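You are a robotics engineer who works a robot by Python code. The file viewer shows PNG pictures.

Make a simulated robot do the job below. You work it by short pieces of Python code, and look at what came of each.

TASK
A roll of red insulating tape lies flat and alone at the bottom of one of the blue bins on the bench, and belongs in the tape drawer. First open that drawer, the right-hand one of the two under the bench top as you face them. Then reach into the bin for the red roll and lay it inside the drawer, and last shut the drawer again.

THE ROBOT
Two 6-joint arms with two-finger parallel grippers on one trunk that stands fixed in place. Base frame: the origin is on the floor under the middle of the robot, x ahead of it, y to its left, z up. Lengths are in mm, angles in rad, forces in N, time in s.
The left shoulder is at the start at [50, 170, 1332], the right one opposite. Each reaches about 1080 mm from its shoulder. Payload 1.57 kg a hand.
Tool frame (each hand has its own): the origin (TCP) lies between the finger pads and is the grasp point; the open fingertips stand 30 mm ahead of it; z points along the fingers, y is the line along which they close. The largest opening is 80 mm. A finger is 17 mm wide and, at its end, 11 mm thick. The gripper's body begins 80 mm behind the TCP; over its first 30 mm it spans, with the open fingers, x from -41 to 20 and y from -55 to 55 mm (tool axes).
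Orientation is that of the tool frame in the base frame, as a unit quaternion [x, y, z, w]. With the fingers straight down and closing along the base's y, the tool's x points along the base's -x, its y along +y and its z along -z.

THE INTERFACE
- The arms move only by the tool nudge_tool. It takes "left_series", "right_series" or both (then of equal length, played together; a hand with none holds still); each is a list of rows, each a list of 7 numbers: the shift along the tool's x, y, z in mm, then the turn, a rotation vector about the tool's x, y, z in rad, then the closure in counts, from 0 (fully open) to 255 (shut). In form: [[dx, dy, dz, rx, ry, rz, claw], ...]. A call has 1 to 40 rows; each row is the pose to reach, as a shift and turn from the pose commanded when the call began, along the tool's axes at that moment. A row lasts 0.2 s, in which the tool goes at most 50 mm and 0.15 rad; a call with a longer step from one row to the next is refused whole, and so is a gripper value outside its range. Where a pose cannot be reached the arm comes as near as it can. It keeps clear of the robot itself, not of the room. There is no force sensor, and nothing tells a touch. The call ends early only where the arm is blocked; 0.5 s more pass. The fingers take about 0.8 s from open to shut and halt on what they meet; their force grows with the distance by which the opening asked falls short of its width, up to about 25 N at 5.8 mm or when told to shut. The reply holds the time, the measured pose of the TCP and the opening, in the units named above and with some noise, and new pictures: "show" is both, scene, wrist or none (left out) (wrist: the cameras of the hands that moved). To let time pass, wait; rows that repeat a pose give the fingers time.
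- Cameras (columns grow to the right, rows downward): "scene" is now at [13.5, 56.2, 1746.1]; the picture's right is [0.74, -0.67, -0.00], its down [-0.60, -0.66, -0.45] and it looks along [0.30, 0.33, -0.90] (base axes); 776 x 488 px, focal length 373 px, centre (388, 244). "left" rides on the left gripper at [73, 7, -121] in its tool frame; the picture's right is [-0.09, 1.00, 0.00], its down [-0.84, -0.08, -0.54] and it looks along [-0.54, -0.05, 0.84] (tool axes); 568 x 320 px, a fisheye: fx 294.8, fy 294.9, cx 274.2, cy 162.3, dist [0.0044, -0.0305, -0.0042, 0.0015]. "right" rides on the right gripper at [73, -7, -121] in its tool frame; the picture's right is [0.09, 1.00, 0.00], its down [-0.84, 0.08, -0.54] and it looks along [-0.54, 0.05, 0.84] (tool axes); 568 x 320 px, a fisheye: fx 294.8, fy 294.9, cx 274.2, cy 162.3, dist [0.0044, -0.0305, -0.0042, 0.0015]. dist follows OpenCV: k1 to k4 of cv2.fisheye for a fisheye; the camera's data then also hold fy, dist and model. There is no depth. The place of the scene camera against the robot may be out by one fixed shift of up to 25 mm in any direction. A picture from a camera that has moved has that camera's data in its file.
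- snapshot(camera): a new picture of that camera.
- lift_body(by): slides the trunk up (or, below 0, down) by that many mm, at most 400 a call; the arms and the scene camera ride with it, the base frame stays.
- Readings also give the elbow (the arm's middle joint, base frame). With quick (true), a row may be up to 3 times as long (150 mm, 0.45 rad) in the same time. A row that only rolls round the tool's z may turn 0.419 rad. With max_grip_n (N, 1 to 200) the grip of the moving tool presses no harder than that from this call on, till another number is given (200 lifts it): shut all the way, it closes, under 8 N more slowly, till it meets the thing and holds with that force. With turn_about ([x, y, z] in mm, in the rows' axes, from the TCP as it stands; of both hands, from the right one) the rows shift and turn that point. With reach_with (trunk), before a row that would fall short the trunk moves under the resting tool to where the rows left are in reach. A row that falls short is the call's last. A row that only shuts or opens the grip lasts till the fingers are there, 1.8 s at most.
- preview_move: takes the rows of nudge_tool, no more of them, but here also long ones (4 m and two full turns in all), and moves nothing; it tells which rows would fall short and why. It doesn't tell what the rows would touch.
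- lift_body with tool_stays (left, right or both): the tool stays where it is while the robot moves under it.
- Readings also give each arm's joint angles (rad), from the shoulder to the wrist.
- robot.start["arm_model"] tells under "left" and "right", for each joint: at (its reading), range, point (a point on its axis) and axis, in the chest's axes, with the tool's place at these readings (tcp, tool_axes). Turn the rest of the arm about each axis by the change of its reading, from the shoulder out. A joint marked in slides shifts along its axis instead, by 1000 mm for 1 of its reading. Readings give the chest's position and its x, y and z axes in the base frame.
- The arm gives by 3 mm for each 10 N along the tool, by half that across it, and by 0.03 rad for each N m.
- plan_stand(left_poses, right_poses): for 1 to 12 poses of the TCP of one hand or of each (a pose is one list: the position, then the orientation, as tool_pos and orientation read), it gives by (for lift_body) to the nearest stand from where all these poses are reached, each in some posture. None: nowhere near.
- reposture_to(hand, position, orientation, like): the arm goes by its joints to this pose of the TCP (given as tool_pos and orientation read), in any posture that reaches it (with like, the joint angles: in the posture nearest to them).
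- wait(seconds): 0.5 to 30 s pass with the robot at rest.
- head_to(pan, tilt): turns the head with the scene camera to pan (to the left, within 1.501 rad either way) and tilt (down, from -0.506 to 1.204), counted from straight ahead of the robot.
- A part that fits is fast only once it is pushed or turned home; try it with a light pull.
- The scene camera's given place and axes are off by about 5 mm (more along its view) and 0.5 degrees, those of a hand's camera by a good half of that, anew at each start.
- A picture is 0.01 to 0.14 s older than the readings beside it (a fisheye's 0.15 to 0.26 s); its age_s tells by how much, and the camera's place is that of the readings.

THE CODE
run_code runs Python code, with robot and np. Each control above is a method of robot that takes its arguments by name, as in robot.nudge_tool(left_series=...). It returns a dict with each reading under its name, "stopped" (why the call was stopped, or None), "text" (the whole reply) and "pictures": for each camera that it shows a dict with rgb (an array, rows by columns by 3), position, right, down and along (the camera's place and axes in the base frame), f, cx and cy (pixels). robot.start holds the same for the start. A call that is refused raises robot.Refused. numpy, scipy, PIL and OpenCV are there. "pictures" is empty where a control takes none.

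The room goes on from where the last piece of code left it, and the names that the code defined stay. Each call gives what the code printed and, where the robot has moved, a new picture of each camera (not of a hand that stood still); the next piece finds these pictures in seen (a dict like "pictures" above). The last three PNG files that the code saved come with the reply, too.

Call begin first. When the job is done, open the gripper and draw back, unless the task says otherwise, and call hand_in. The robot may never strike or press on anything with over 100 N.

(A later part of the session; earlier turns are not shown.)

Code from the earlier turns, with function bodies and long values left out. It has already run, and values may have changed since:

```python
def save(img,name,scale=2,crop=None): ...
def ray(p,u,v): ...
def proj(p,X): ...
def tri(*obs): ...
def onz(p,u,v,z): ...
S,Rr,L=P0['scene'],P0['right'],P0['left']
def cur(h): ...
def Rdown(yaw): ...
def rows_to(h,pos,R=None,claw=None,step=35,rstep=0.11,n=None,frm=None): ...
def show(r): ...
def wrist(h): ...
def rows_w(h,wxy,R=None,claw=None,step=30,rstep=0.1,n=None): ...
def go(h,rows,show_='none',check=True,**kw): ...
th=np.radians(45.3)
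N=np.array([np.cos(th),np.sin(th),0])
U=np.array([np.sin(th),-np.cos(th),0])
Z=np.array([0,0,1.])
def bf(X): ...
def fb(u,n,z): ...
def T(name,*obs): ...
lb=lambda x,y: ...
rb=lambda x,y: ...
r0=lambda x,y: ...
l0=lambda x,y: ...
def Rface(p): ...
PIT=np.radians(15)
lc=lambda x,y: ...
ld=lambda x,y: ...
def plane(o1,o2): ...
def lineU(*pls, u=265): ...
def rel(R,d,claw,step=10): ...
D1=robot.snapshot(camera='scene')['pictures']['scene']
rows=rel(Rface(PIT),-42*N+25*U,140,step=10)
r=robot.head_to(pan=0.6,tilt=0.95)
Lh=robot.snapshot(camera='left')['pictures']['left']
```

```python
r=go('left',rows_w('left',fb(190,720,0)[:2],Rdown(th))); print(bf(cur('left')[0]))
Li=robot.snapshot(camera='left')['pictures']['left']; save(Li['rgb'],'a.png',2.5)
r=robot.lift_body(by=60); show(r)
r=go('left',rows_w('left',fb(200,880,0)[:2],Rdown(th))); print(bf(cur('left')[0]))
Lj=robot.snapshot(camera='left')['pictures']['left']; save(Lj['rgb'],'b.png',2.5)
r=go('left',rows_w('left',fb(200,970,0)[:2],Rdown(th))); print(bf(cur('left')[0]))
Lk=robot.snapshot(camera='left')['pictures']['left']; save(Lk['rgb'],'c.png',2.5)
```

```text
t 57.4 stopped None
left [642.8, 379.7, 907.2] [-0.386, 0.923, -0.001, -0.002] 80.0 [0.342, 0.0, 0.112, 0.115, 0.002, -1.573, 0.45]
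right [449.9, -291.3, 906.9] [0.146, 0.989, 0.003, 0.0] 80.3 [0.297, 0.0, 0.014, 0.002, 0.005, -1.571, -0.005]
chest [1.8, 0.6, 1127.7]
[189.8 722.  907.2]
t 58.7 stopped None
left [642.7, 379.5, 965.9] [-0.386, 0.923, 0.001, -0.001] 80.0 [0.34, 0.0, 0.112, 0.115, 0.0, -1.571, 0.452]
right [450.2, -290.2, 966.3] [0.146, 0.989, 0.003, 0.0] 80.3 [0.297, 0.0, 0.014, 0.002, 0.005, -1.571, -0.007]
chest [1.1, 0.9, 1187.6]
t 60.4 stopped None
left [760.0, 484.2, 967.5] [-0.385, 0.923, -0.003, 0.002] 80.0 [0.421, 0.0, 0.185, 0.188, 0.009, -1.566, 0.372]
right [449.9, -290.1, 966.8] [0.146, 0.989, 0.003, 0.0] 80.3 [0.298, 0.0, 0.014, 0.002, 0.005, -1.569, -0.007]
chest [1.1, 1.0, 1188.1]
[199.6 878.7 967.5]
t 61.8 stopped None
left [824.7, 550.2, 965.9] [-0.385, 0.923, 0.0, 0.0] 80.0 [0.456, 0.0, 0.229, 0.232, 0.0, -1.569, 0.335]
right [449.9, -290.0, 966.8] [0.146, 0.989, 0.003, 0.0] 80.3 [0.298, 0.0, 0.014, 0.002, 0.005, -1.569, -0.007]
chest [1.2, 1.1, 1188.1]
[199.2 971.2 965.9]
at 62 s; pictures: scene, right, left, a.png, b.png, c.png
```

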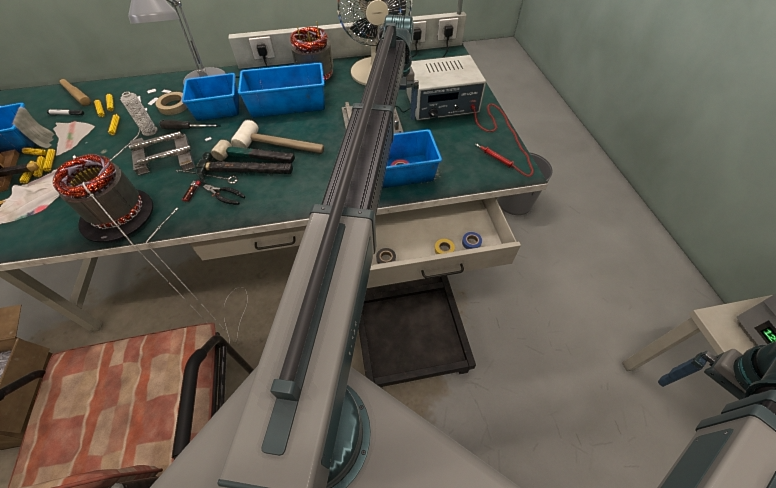

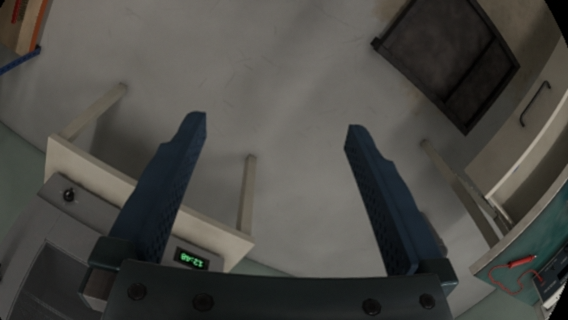

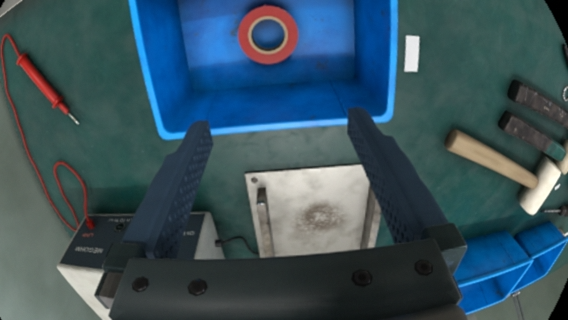

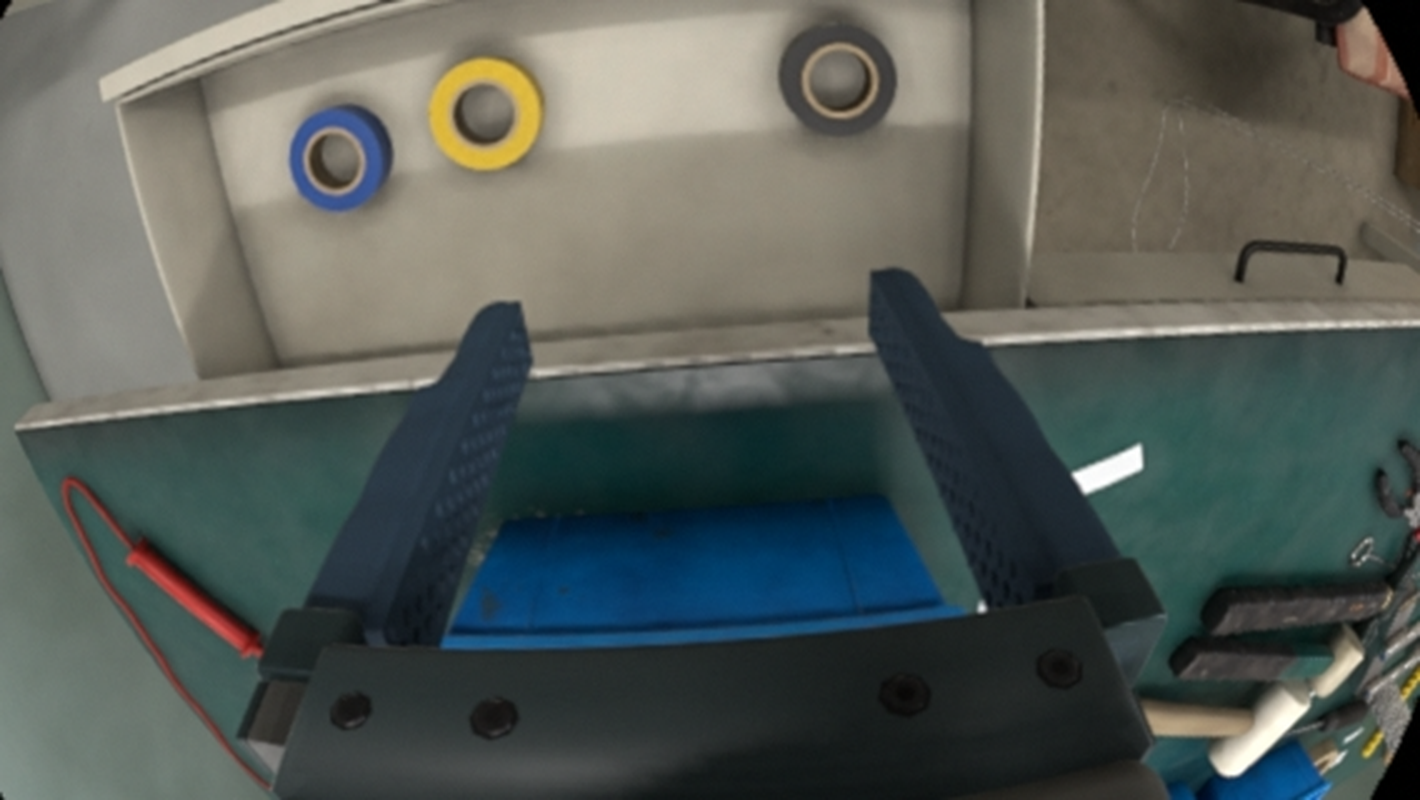

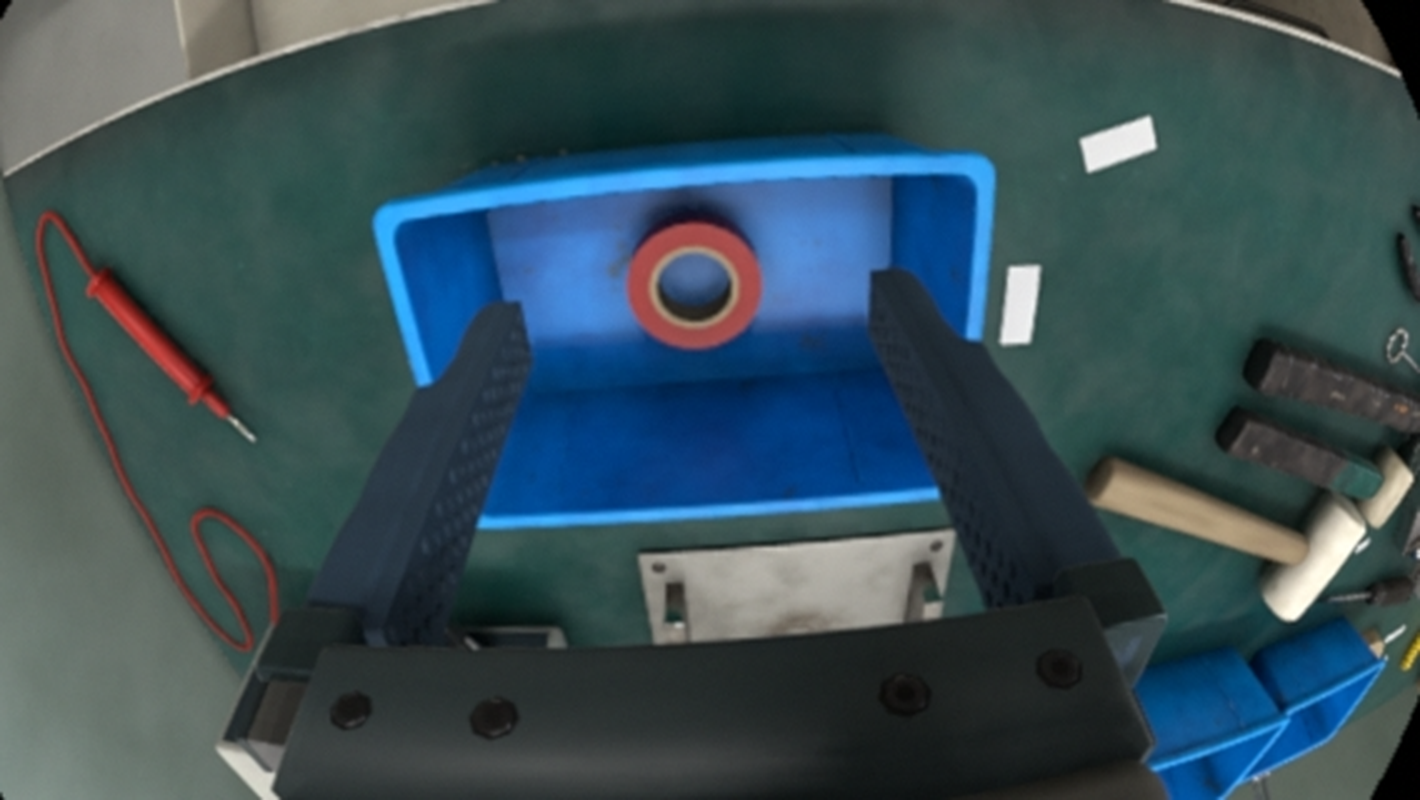

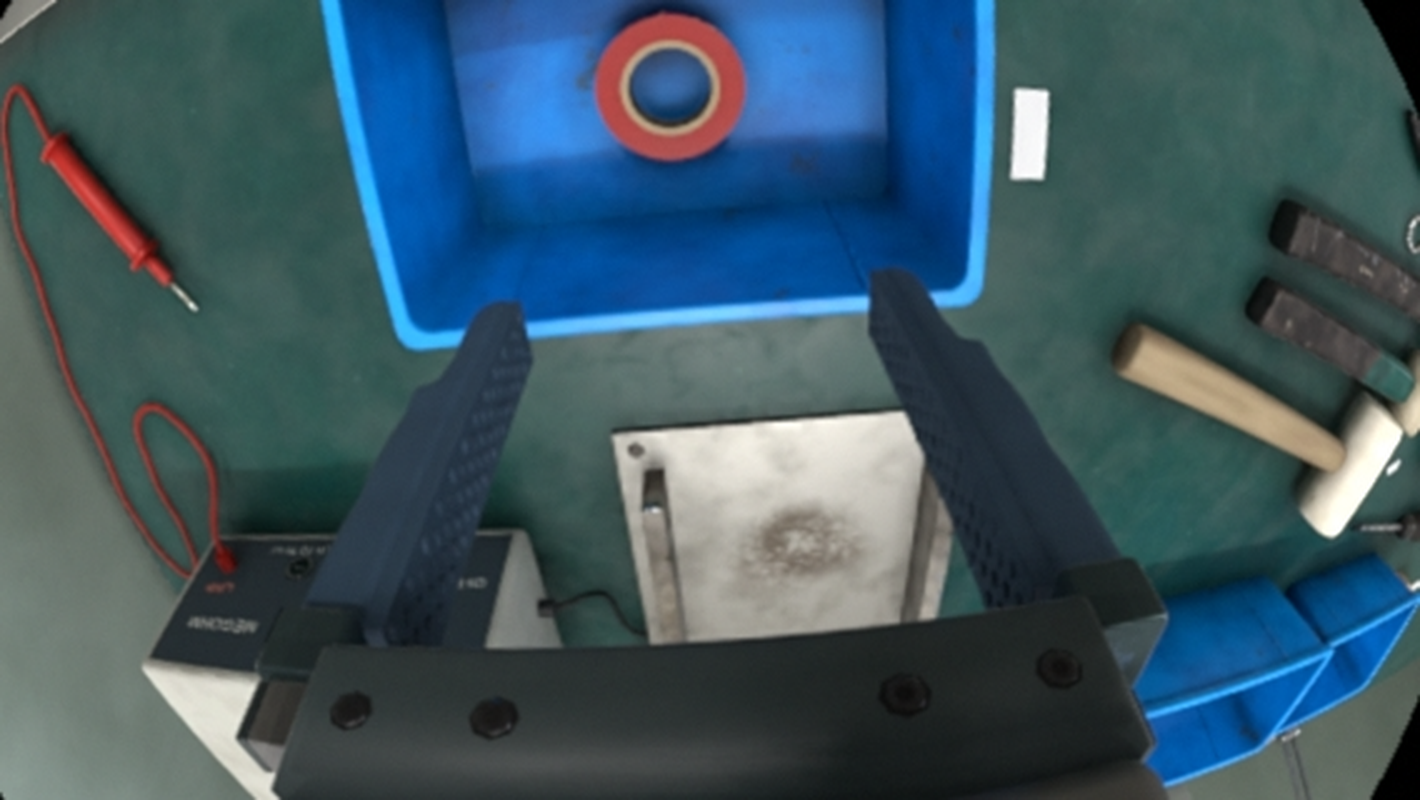

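```python
q=lambda P,x,y:(P,x/2.5-.3,y/2.5-.3)
tp=T('red top',q(Lj,694.5,287),q(Lk,670,87),q(L,1183,127))
tp=T('red top2',q(Lj,694.5,287),q(Lk,670,87))
for P,a,b in ((Lj,(628,290),(762,283)),(Lk,(595,90),(746,85))):
    A=onz(*q(P,*a),tp[2]);B=onz(*q(P,*b),tp[2]);print('dia',np.linalg.norm(A-B),bf((A+B)/2))
T('paper c1',q(Lj,1040,265),q(Lk,1049,90)); T('paper c2',q(Lj,1000,345),q(Lk,1011,179))
T('plate hole',q(Lj,658,568),q(Lk,636,450))
T('bin floor far L',q(Lj,886,368),q(Lk,886,198))
T('bin rim far R',q(Lk,405,347),q(L,1186,327))
T('bin rim near R',q(Lj,377,208),q(L,1083,183))
for nm,P,x,y in (('near R',Lj,377,208),('near L',Lj,992,157),('far R',Lk,405,347),('far L',Lk,978,302)): print(nm,bf(onz(*q(P,x,y),858)))
T('yellow',q(Lh,648,358),q(Li,485,114)); T('black',q(Lh,958,325),q(Li,840,80))
T('drawer front top R',q(Lh,263,324),q(Li,100,78))
T('bench corner',q(Lh,178,612),q(Li,17,430))
print('floor/side',lineU(plane(q(Li,215,75),q(Li,400,20))) if False else '')
def lineN(*pls,n0=720):
    A=[];b=[]
    for o,n in pls: A.append([n@U,n@Z]); b.append(n@o-n0*(n@N))
    return np.linalg.lstsq(np.array(A),np.array(b),rcond=None)[0]
print('floor R edge',lineN(plane(q(Lh,362,343),q(Lh,388,420)),plane(q(Li,203,85),q(Li,275,360))))
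print('floor L edge',lineN(plane(q(Lh,1058,285),q(Lh,1043,400)),plane(q(Li,972,20),q(Li,962,300))))
```

```text
red top [806.5 526.2 778.6] bench [203.1 941.3 778.6] err [1.4 1.  1.8]
red top2 [805.  525.8 781.1] bench [202.4 939.9 781.1] err [0.7 0.7]
dia 61.13608010225802 [201.5 939.5 781.1]
dia 62.01870848818881 [202.9 939.7 781.1]
paper c1 [683.3 657.7 756.8] bench [ 23.1 948.1 756.8] err [0.5 0.5]
paper c2 [728.7 676.7 758.3] bench [ 42.  993.6 758.3] err [0.8 0.8]
plate hole [965.3 633.3 768.1] bench [ 240.7 1129.2  768.1] err [0.3 0.3]
bin floor far L [780.2 635.6 762.9] bench [ 107.5 1000.6  762.9] err [0.9 0.9]
bin rim far R [933.3 501.2 851.5] bench [ 310.9 1012.7  851.5] err [0.6 0.6]
bin rim near R [832.  398.7 848.7] bench [310.9 868.7 848.7] err [2.2 2.2]
near R [304.9 864.3 858. ]
near L [ 95.8 864.7 858. ]
far R [ 308.1 1010.1  858. ]
far L [  96.8 1010.7  858. ]
yellow [707.2 291.2 635.6] bench [297.8 704.4 635.6] err [0.5 0.5]
black [568.7 428.4 627.2] bench [102.9 704.6 627.2] err [2.6 2.6]
drawer front top R [787.   90.3 709.7] bench [495.9 617.7 709.7] err [0.9 0.9]
bench corner [1029.8  112.6  752.9] bench [652.8 804.4 752.9] err [1.2 1.2]
floor/side 
floor R edge [496.6 610.7]
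floor L edge [ 25.2 618.3]
at 62 s; pictures: none, as the robot has not moved
```

```python
r=go('left',rows_w('left',fb(202.5,940,0)[:2],Rdown(th),step=12)); print(bf(cur('left')[0]))
r=robot.lift_body(by=-125); show(r); print(bf(cur('left')[0]))
r=robot.wait(seconds=0.6); show(r); print(bf(cur('left')[0]))
Lm=robot.snapshot(camera='left')['pictures']['left']; save(Lm['rgb'],'a.png',2.5)
print(proj(Lm,fb(202.5,940,780))*2.5)
```

```text
t 63.0 stopped None
left [805.8, 525.3, 967.7] [-0.385, 0.923, 0.001, 0.001] 80.0 [0.44, 0.0, 0.215, 0.218, -0.002, -1.567, 0.353]
right [450.1, -290.0, 966.7] [0.146, 0.989, 0.003, 0.0] 80.3 [0.298, 0.0, 0.014, 0.002, 0.005, -1.569, -0.007]
chest [1.3, 1.2, 1188.1]
[203.3 940.2 967.7]
t 64.9 stopped None
left [804.8, 523.4, 841.3] [-0.385, 0.923, 0.001, 0.001] 80.0 [0.44, 0.0, 0.215, 0.218, 0.0, -1.569, 0.353]
right [448.1, -290.3, 841.3] [0.146, 0.989, 0.003, 0.0] 80.3 [0.297, 0.0, 0.014, 0.002, 0.005, -1.569, -0.005]
chest [1.7, 0.5, 1062.4]
[203.9 938.1 841.3]
t 65.5 stopped None
left [805.0, 523.3, 841.3] [-0.385, 0.923, 0.001, 0.001] 80.0 [0.44, 0.0, 0.215, 0.218, -0.002, -1.569, 0.353]
right [448.3, -290.3, 841.4] [0.146, 0.989, 0.003, 0.0] 80.3 [0.297, 0.0, 0.014, 0.002, 0.005, -1.569, -0.005]
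chest [1.8, 0.5, 1062.5]
[204.1 938.2 841.3]
[690.2 259.1]
at 66 s; pictures: scene, right, left, a.png
```

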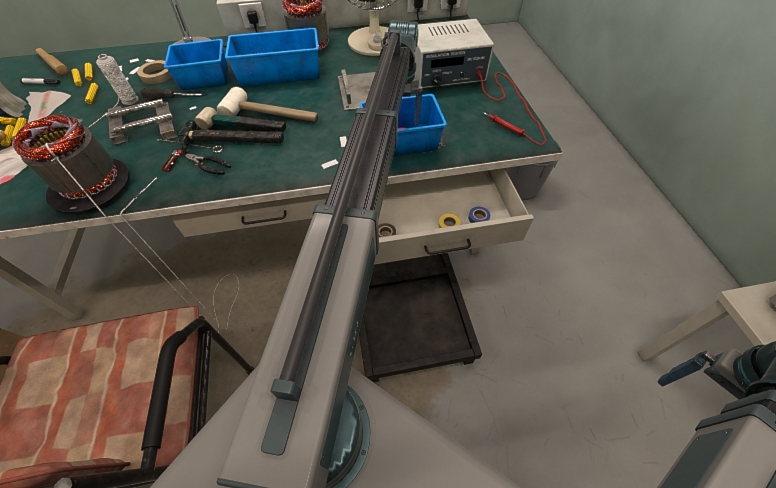

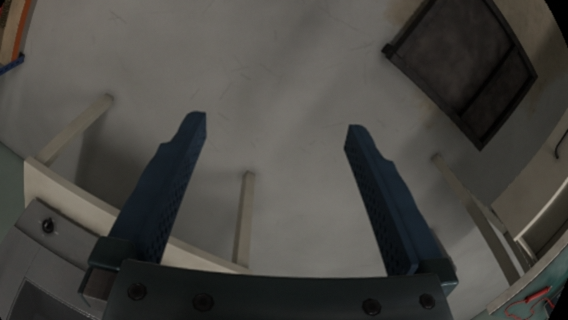

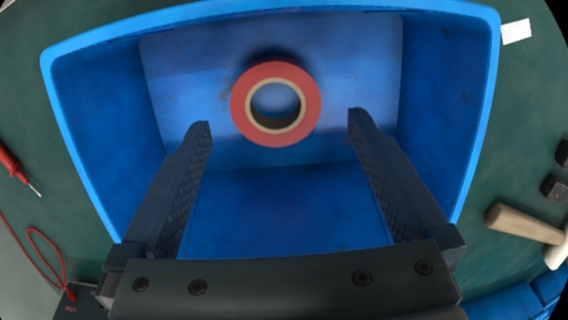

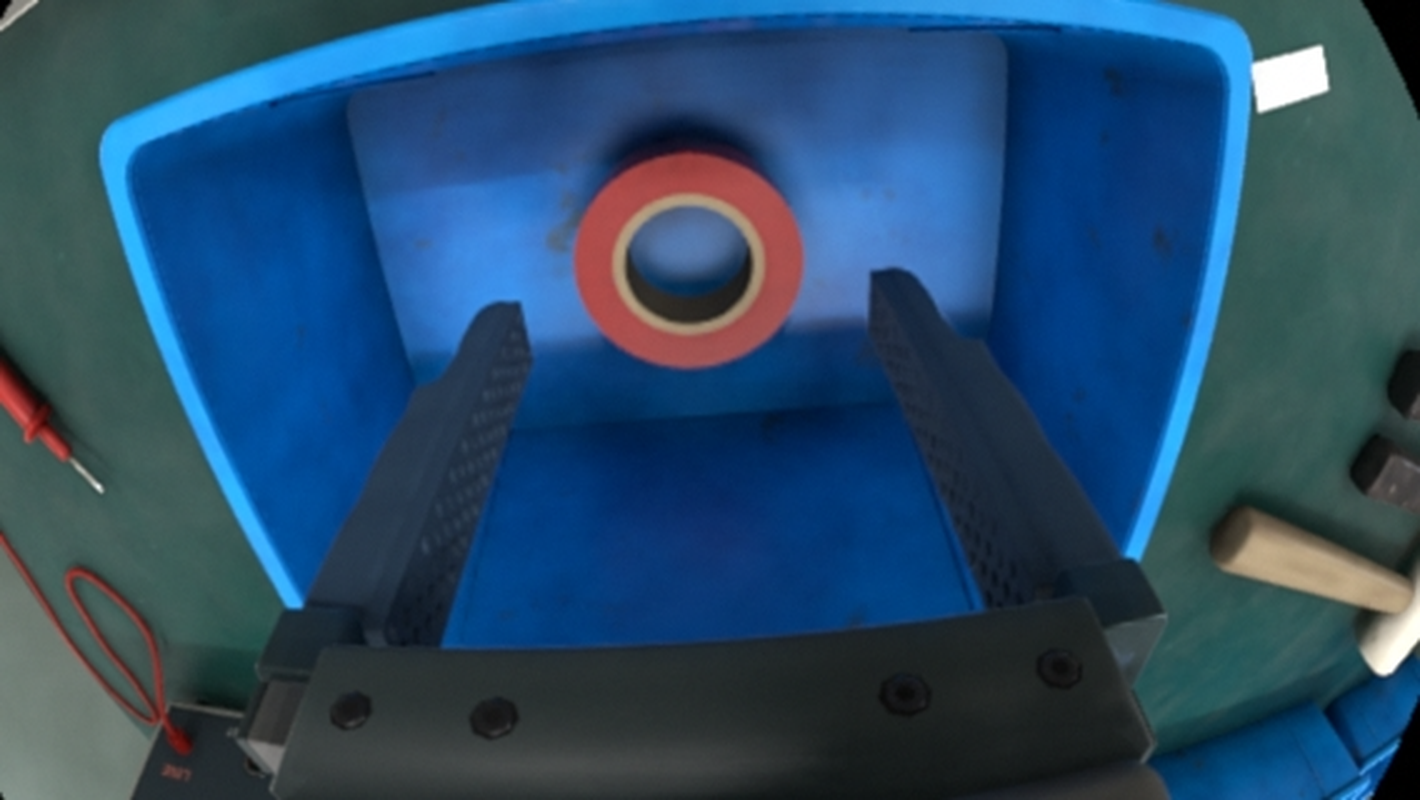

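```python
T('red top',q(Lj,694.5,287),q(Lk,670,87),q(Lm,689,264))
T('floor far L',q(Lj,886,368),q(Lk,886,198))
# floor height from the hole: far bottom edge of the core
o,d=ray(*q(Lm,690,296)); inner=onz(*q(Lm,691,323),780); t=(inner@N-o@N)/(d@N); print('core bottom',bf(o+t*d),bf(inner))
r=go('left',rel(Rdown(th),1.0*U+2.0*N,0)); print(bf(cur('left')[0]))
r=robot.lift_body(by=-43); show(r); print(bf(cur('left')[0]))
r=robot.wait(seconds=0.5); show(r); print(bf(cur('left')[0]))
Ln=robot.snapshot(camera='left')['pictures']['left']; save(Ln['rgb'],'a.png',2.5)
```

```text
red top [805.  525.6 782.2] bench [202.6 939.8 782.2] err [1.  0.4 0.6]
floor far L [780.2 635.6 762.9] bench [ 107.5 1000.6  762.9] err [0.9 0.9]
core bottom [204.3 958.8 761.7] [204.1 958.8 780. ]
t 66.2 stopped None
left [806.5, 526.0, 840.6] [-0.385, 0.923, 0.001, 0.001] 80.0 [0.44, 0.0, 0.216, 0.218, -0.002, -1.569, 0.353]
right [448.3, -290.3, 841.4] [0.146, 0.989, 0.003, 0.0] 80.3 [0.297, 0.0, 0.014, 0.002, 0.005, -1.569, -0.005]
chest [1.8, 0.5, 1062.5]
[203.3 941.2 840.6]
t 67.3 stopped None
left [806.9, 524.8, 798.0] [-0.385, 0.923, 0.001, 0.001] 80.0 [0.44, 0.0, 0.216, 0.22, -0.002, -1.569, 0.353]
right [449.3, -291.1, 799.4] [0.146, 0.989, 0.003, 0.0] 80.3 [0.298, 0.0, 0.014, 0.002, 0.005, -1.569, -0.007]
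chest [1.4, -0.4, 1021.4]
[204.4 940.6 798. ]
t 67.8 stopped None
left [806.5, 524.9, 797.9] [-0.385, 0.923, 0.001, 0.001] 80.0 [0.44, 0.0, 0.216, 0.218, -0.002, -1.569, 0.353]
right [449.4, -291.1, 799.4] [0.146, 0.989, 0.003, 0.0] 80.3 [0.298, 0.0, 0.014, 0.002, 0.005, -1.569, -0.007]
chest [1.4, -0.4, 1021.4]
[204.  940.4 797.9]
at 68 s; pictures: scene, right, left, a.png
```

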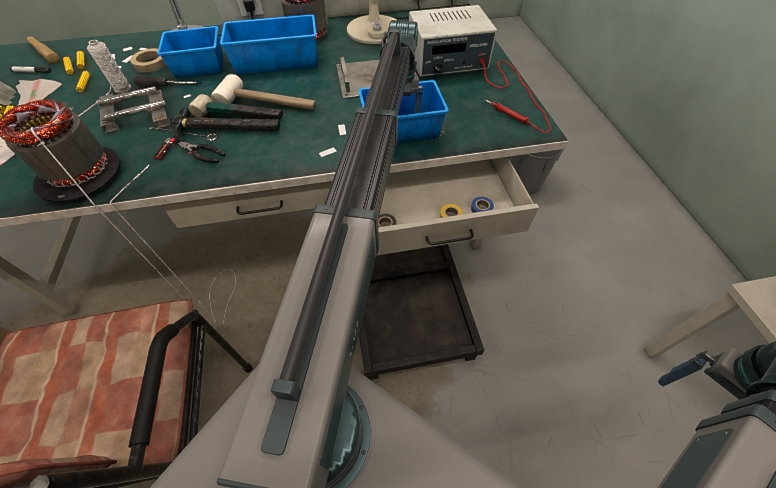

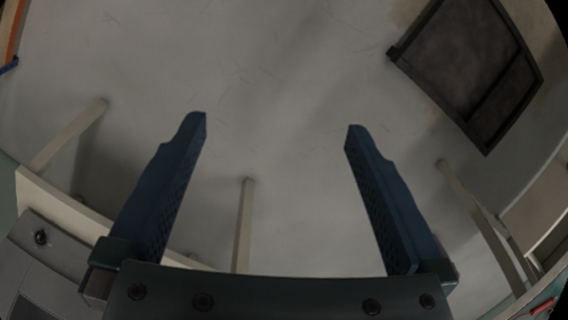

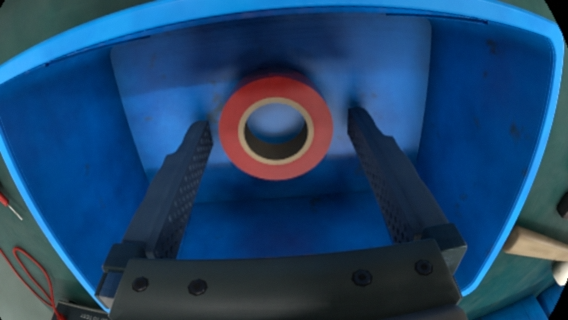

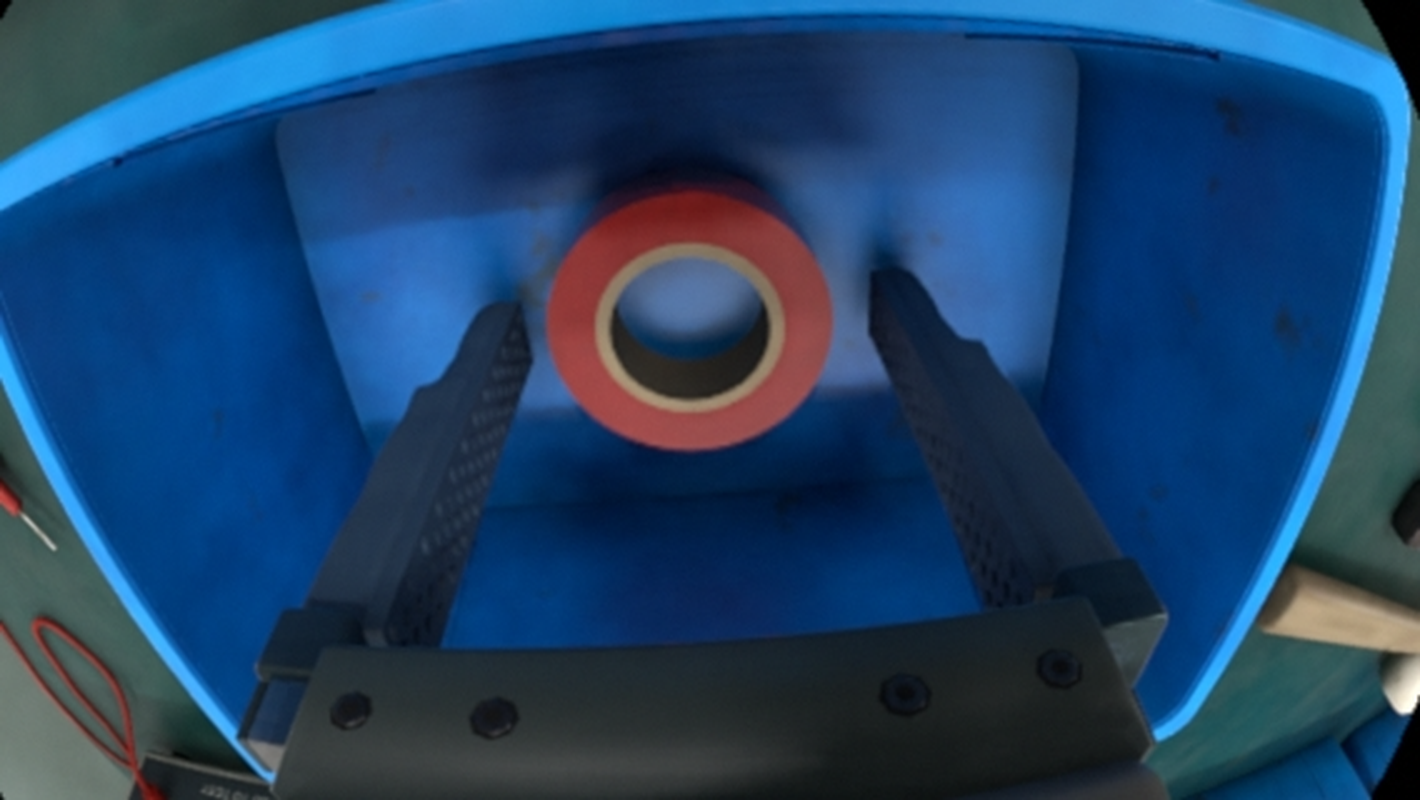

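```python
p,R=cur('left')
c=onz(*q(Ln,690-10,329+4),781.5); print('roll',bf(c),'tcp',bf(p))
d=c-p; d[2]=0; print(bf(d))
d=np.clip(d,-4,4)
r=go('left',rel(Rdown(th),d,0)); print(bf(cur('left')[0]))
r=robot.lift_body(by=-2); show(r); print(bf(cur('left')[0]))
r=go('left',[[0,0,0,0,0,0,255]]*3,max_grip_n=15); print(bf(cur('left')[0]))
r=robot.wait(seconds=0.6); show(r); print(bf(cur('left')[0])); zgrasp=cur('left')[0][2]
Lo=robot.snapshot(camera='left')['pictures']['left']; save(Lo['rgb'],'a.png',2.5)
```

```text
roll [203.9 939.9 781.5] tcp [204.  940.4 797.9]
[-0.1 -0.5  0. ]
t 68.1 stopped None
left [806.5, 524.8, 797.9] [-0.385, 0.923, 0.001, 0.001] 80.0 [0.44, 0.0, 0.216, 0.218, -0.002, -1.569, 0.353]
right [449.4, -291.1, 799.4] [0.146, 0.989, 0.003, 0.0] 80.3 [0.297, 0.0, 0.014, 0.002, 0.005, -1.569, -0.007]
chest [1.4, -0.4, 1021.4]
[204.1 940.3 797.9]
t 68.7 stopped None
left [807.3, 525.9, 795.9] [-0.385, 0.923, 0.001, 0.001] 80.0 [0.438, 0.0, 0.216, 0.218, -0.002, -1.569, 0.353]
right [450.4, -290.7, 797.7] [0.146, 0.989, 0.003, 0.0] 80.3 [0.298, 0.0, 0.014, 0.002, 0.005, -1.569, -0.007]
chest [1.7, 1.0, 1017.2]
[203.9 941.7 795.9]
t 70.9 stopped None
left [806.9, 525.6, 796.1] [-0.386, 0.922, 0.0, -0.003] 61.1 [0.438, 0.0, 0.216, 0.22, -0.002, -1.573, 0.353]
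right [450.4, -290.7, 797.9] [0.146, 0.989, 0.003, 0.0] 80.3 [0.298, 0.0, 0.014, 0.002, 0.005, -1.569, -0.007]
chest [1.6, 1.0, 1017.4]
[203.8 941.2 796.1]
t 71.5 stopped None
left [807.0, 525.6, 796.1] [-0.386, 0.922, 0.0, -0.003] 61.1 [0.438, 0.0, 0.216, 0.22, -0.002, -1.573, 0.353]
right [450.4, -290.7, 797.9] [0.146, 0.989, 0.003, 0.0] 80.3 [0.298, 0.0, 0.014, 0.002, 0.005, -1.569, -0.007]
chest [1.6, 1.0, 1017.4]
[203.9 941.2 796.1]
at 72 s; pictures: scene, left, a.png
```

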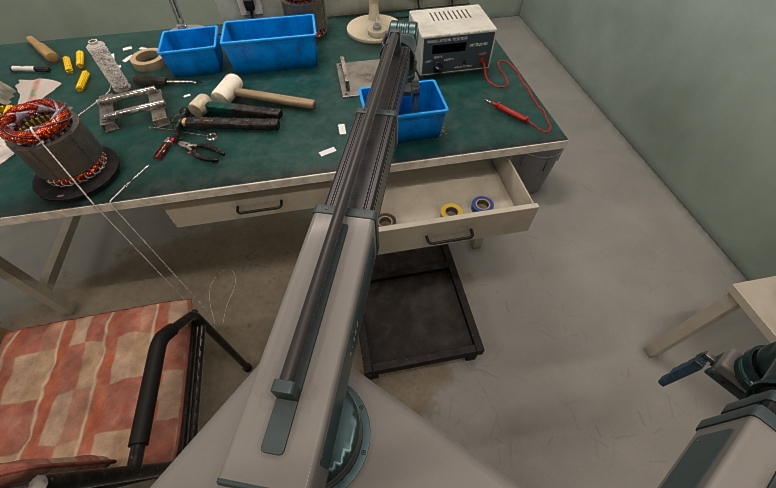

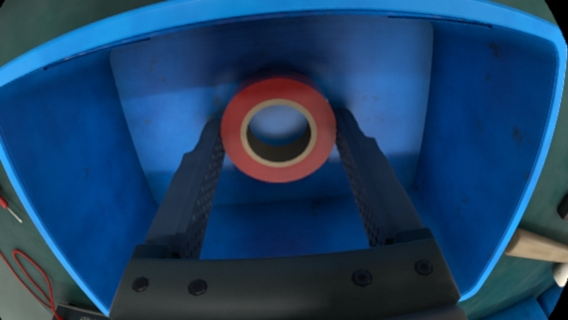

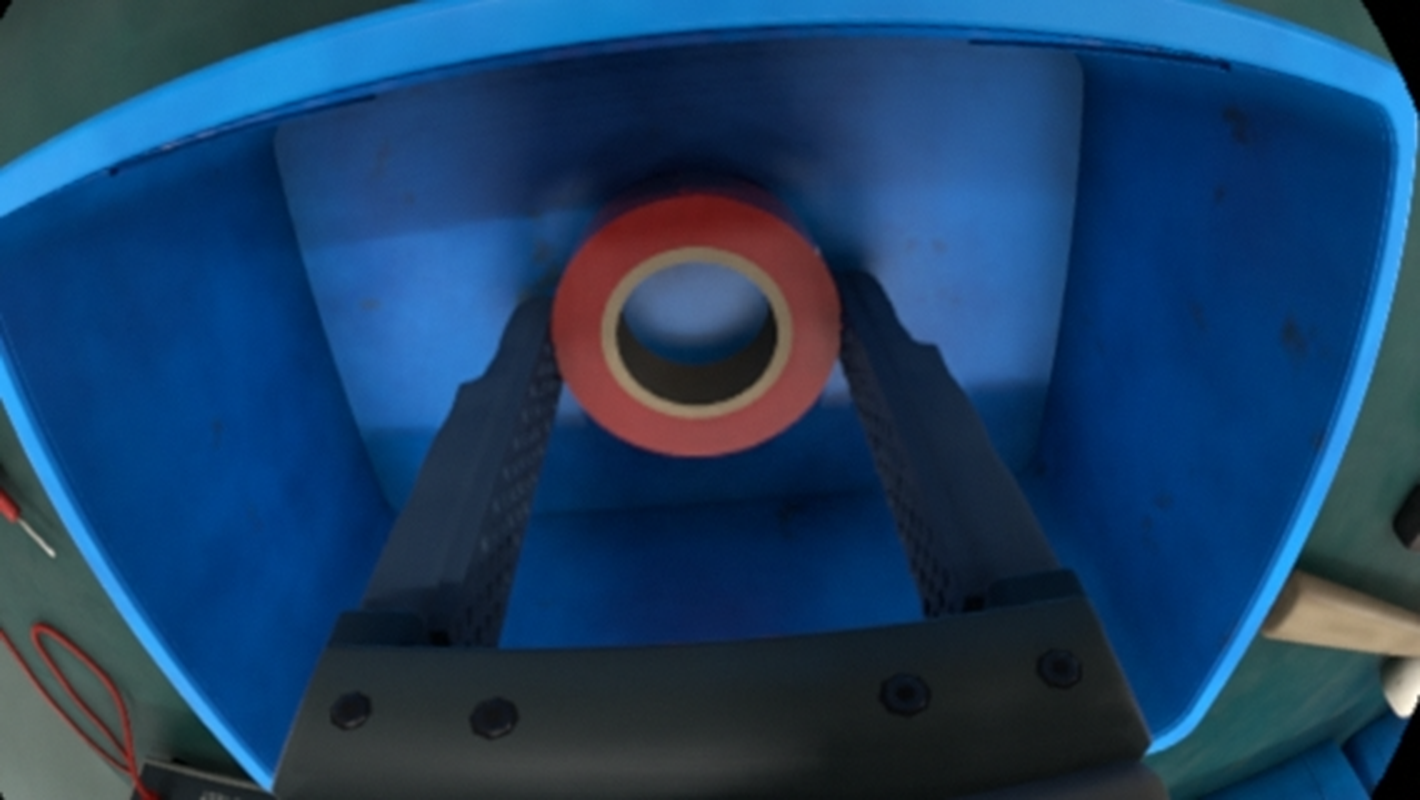

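```python
r=robot.lift_body(by=135); show(r); print(bf(cur('left')[0]))
```

```text
t 73.6 stopped None
left [807.6, 524.3, 930.7] [-0.386, 0.922, 0.0, -0.003] 61.1 [0.44, 0.0, 0.216, 0.22, -0.002, -1.574, 0.353]
right [450.2, -290.8, 932.6] [0.146, 0.989, 0.003, 0.0] 80.3 [0.298, 0.0, 0.014, 0.002, 0.005, -1.569, -0.007]
chest [0.6, 0.8, 1152.4]
[205.3 940.7 930.7]
at 74 s; pictures: scene, right, left
```

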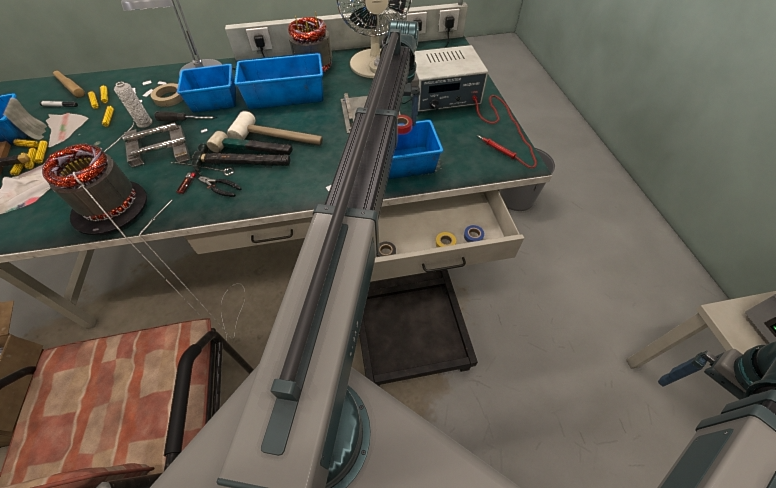

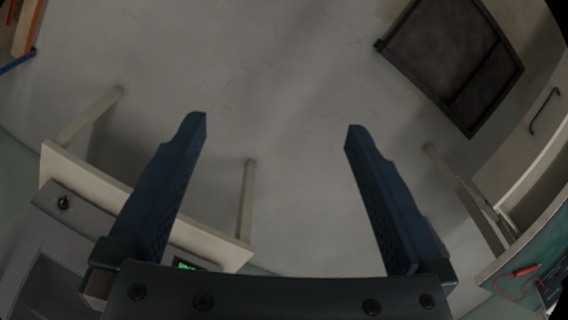

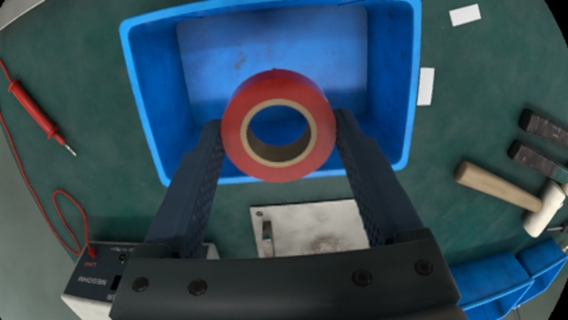

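```python
r=go('left',rows_w('left',fb(201,715,0)[:2],Rdown(th),step=20)); print(bf(cur('left')[0]))
r=robot.lift_body(by=-130); show(r); r=robot.wait(seconds=0.5); show(r); print(bf(cur('left')[0]))
Lp=robot.snapshot(camera='left')['pictures']['left']; save(Lp['rgb'],'a.png',2.5)
r=robot.lift_body(by=-95); show(r); r=robot.wait(seconds=0.5); show(r); print(bf(cur('left')[0]))
Lq=robot.snapshot(camera='left')['pictures']['left']; save(Lq['rgb'],'b.png',2.5)
```

```text
t 76.4 stopped None
left [644.9, 366.8, 932.0] [-0.386, 0.923, 0.002, 0.003] 61.1 [0.319, 0.0, 0.11, 0.113, -0.005, -1.564, 0.473]
right [450.1, -291.2, 932.8] [0.146, 0.989, 0.003, 0.0] 80.3 [0.298, 0.0, 0.014, 0.002, 0.005, -1.571, -0.007]
chest [0.2, 0.4, 1152.5]
[200.4 714.3 932. ]
t 78.5 stopped None
left [645.9, 368.6, 800.7] [-0.386, 0.922, 0.002, 0.002] 61.1 [0.319, 0.0, 0.112, 0.113, -0.005, -1.566, 0.473]
right [449.7, -289.9, 801.8] [0.146, 0.989, 0.003, 0.0] 80.3 [0.295, 0.0, 0.014, 0.002, 0.005, -1.571, -0.005]
chest [-0.1, -0.2, 1022.3]
t 79.0 stopped None
left [645.9, 368.6, 800.6] [-0.386, 0.922, 0.002, 0.002] 61.1 [0.319, 0.0, 0.112, 0.113, -0.005, -1.566, 0.473]
right [449.7, -290.4, 801.7] [0.146, 0.989, 0.003, 0.0] 80.3 [0.297, 0.0, 0.014, 0.002, 0.005, -1.571, -0.005]
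chest [-0.1, -0.2, 1022.3]
[199.8 716.3 800.6]
t 80.6 stopped None
left [646.1, 367.4, 707.6] [-0.386, 0.922, 0.002, 0.002] 61.1 [0.319, 0.0, 0.112, 0.113, -0.003, -1.566, 0.473]
right [449.4, -289.7, 708.5] [0.146, 0.989, 0.002, 0.0] 80.3 [0.297, 0.0, 0.014, 0.002, 0.005, -1.571, -0.007]
chest [1.7, -0.8, 928.0]
t 81.1 stopped None
left [646.1, 367.4, 707.6] [-0.386, 0.922, 0.002, 0.002] 61.1 [0.319, 0.0, 0.112, 0.113, -0.003, -1.566, 0.473]
right [449.5, -289.6, 708.5] [0.146, 0.989, 0.002, 0.0] 80.3 [0.297, 0.0, 0.014, 0.002, 0.005, -1.571, -0.007]
chest [1.7, -0.8, 928.0]
[200.8 715.6 707.6]
at 81 s; pictures: scene, right, left, a.png, b.png
```

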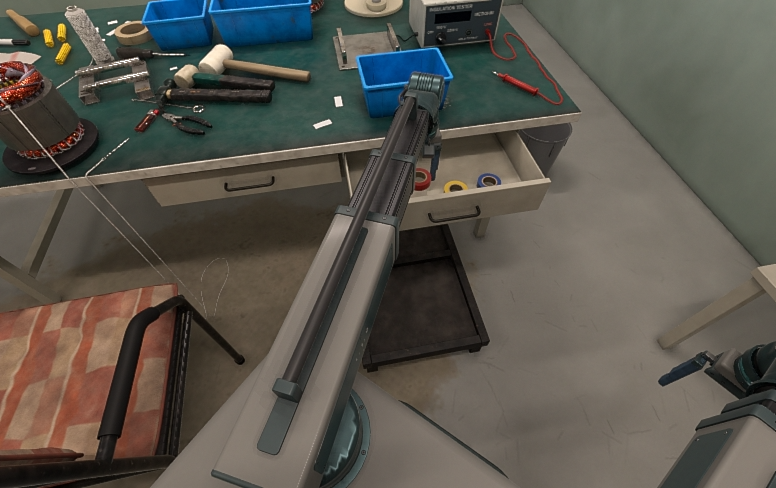

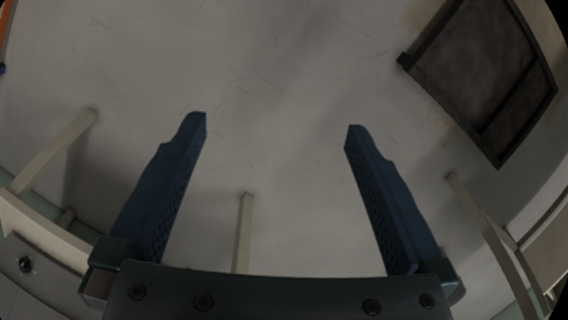

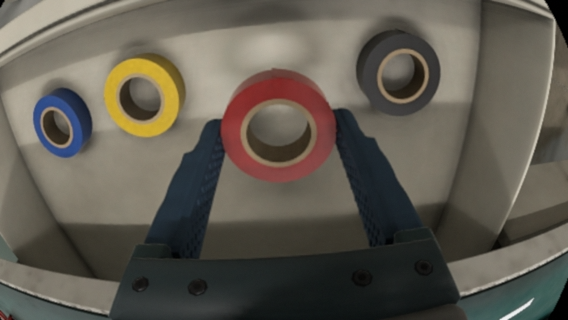

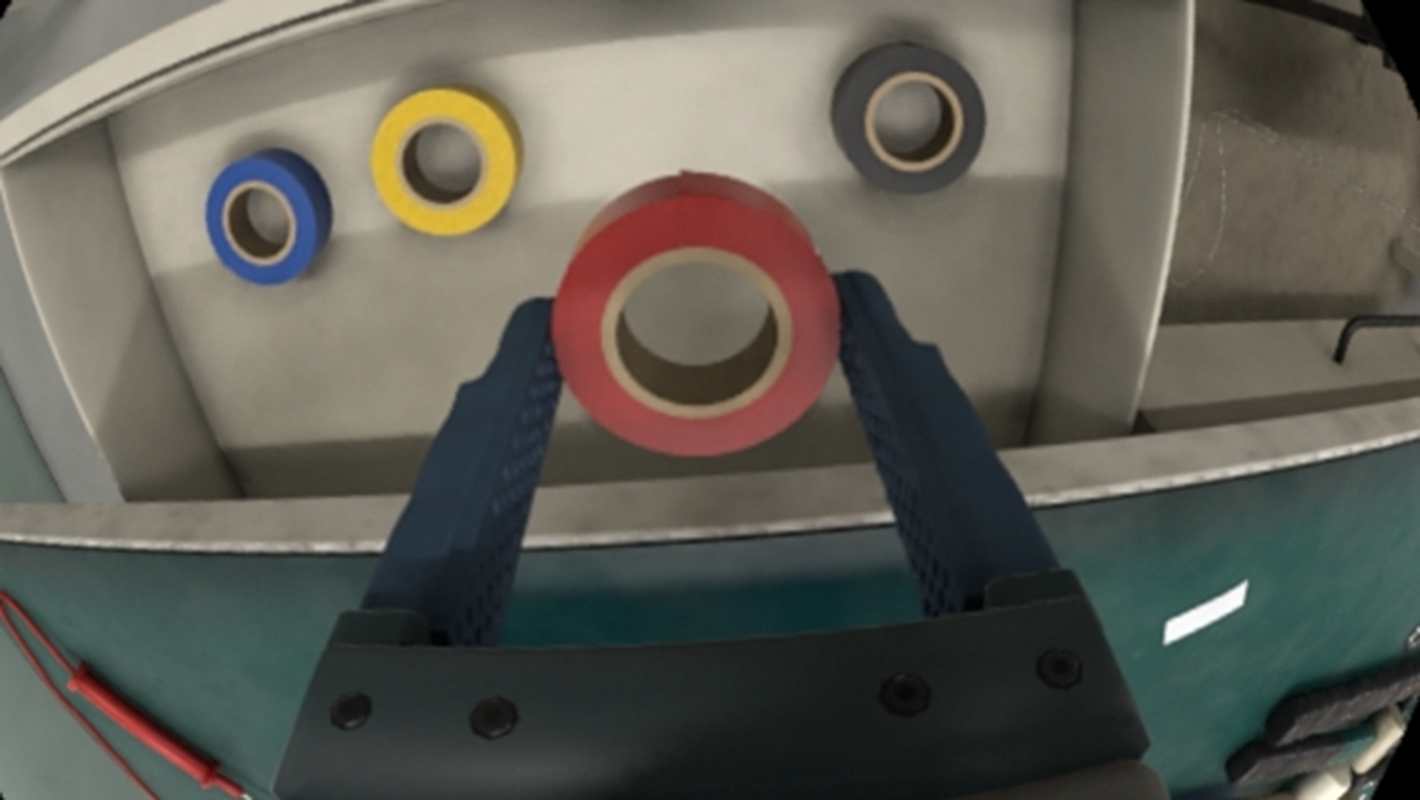

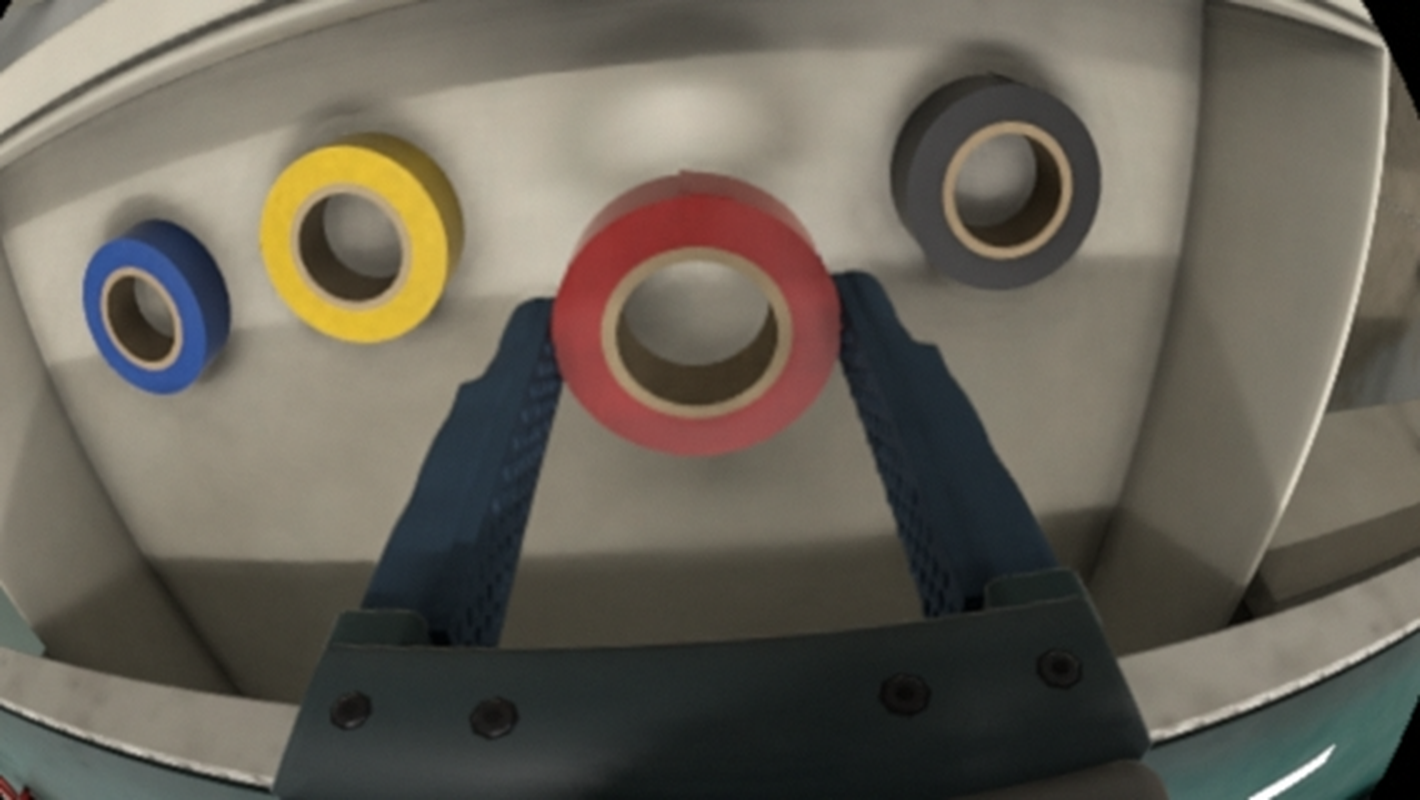

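```python
y=T('yellow',q(Lh,648,358),q(Li,485,114),q(Lp,442,164),q(Lq,350,245))
b=T('black',q(Li,840,80),q(Lp,914,122),q(Lq,1008,190))
bl=T('blue',q(Li,335,160),q(Lp,259,223),q(Lq,141,317))
for P,a,b_ in ((Lq,(292,245),(411,245)),(Lq,(943,192),(1072,187)),(Lq,(603,332),(792,332))):
    pass
print('floor L edge',lineN(plane(q(Lh,1058,285),q(Lh,1043,400)),plane(q(Li,972,20),q(Li,962,300)),plane(q(Lq,1202,30),q(Lq,1110,530)),plane(q(Lp,1073,20),q(Lp,1035,400))))
print('floor R edge',lineN(plane(q(Lh,362,343),q(Lh,388,420)),plane(q(Li,203,85),q(Li,275,360)),plane(q(Lq,48,365),q(Lq,235,685)),plane(q(Lp,108,130),q(Lp,238,485))))
```

```text
yellow [705.6 289.9 638.5] bench [297.6 702.4 638.5] err [0.7 1.8 1.1 1.1]
black [570.7 424.7 635.6] bench [106.9 703.3 635.6] err [1.1 1.1 0.9]
blue [779.2 230.2 639.4] bench [391.9 711.7 639.4] err [1.6 1.  0.6]
floor L edge [ 27.1 621.7]
floor R edge [491.  619.6]
at 81 s; pictures: none, as the robot has not moved
```

```python
r=robot.lift_body(by=-47); show(r); r=robot.wait(seconds=0.5); show(r); print(bf(cur('left')[0]))
Lr=robot.snapshot(camera='left')['pictures']['left']; save(Lr['rgb'],'b.png',2.5)
```

```text
t 82.3 stopped None
left [645.4, 366.9, 659.6] [-0.385, 0.923, 0.001, 0.003] 61.1 [0.319, 0.0, 0.112, 0.113, -0.005, -1.566, 0.473]
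right [449.0, -290.4, 659.9] [0.146, 0.989, 0.003, 0.0] 80.3 [0.297, 0.0, 0.014, 0.002, 0.005, -1.571, -0.005]
chest [1.1, 0.4, 879.3]
t 82.8 stopped None
left [645.4, 366.8, 659.6] [-0.386, 0.922, 0.001, 0.003] 61.1 [0.319, 0.0, 0.112, 0.113, -0.005, -1.566, 0.473]
right [449.1, -290.3, 659.9] [0.146, 0.989, 0.003, 0.0] 80.3 [0.297, 0.0, 0.014, 0.002, 0.005, -1.571, -0.005]
chest [1.2, 0.4, 879.3]
[200.7 714.7 659.6]
at 83 s; pictures: scene, right, left, b.png
```

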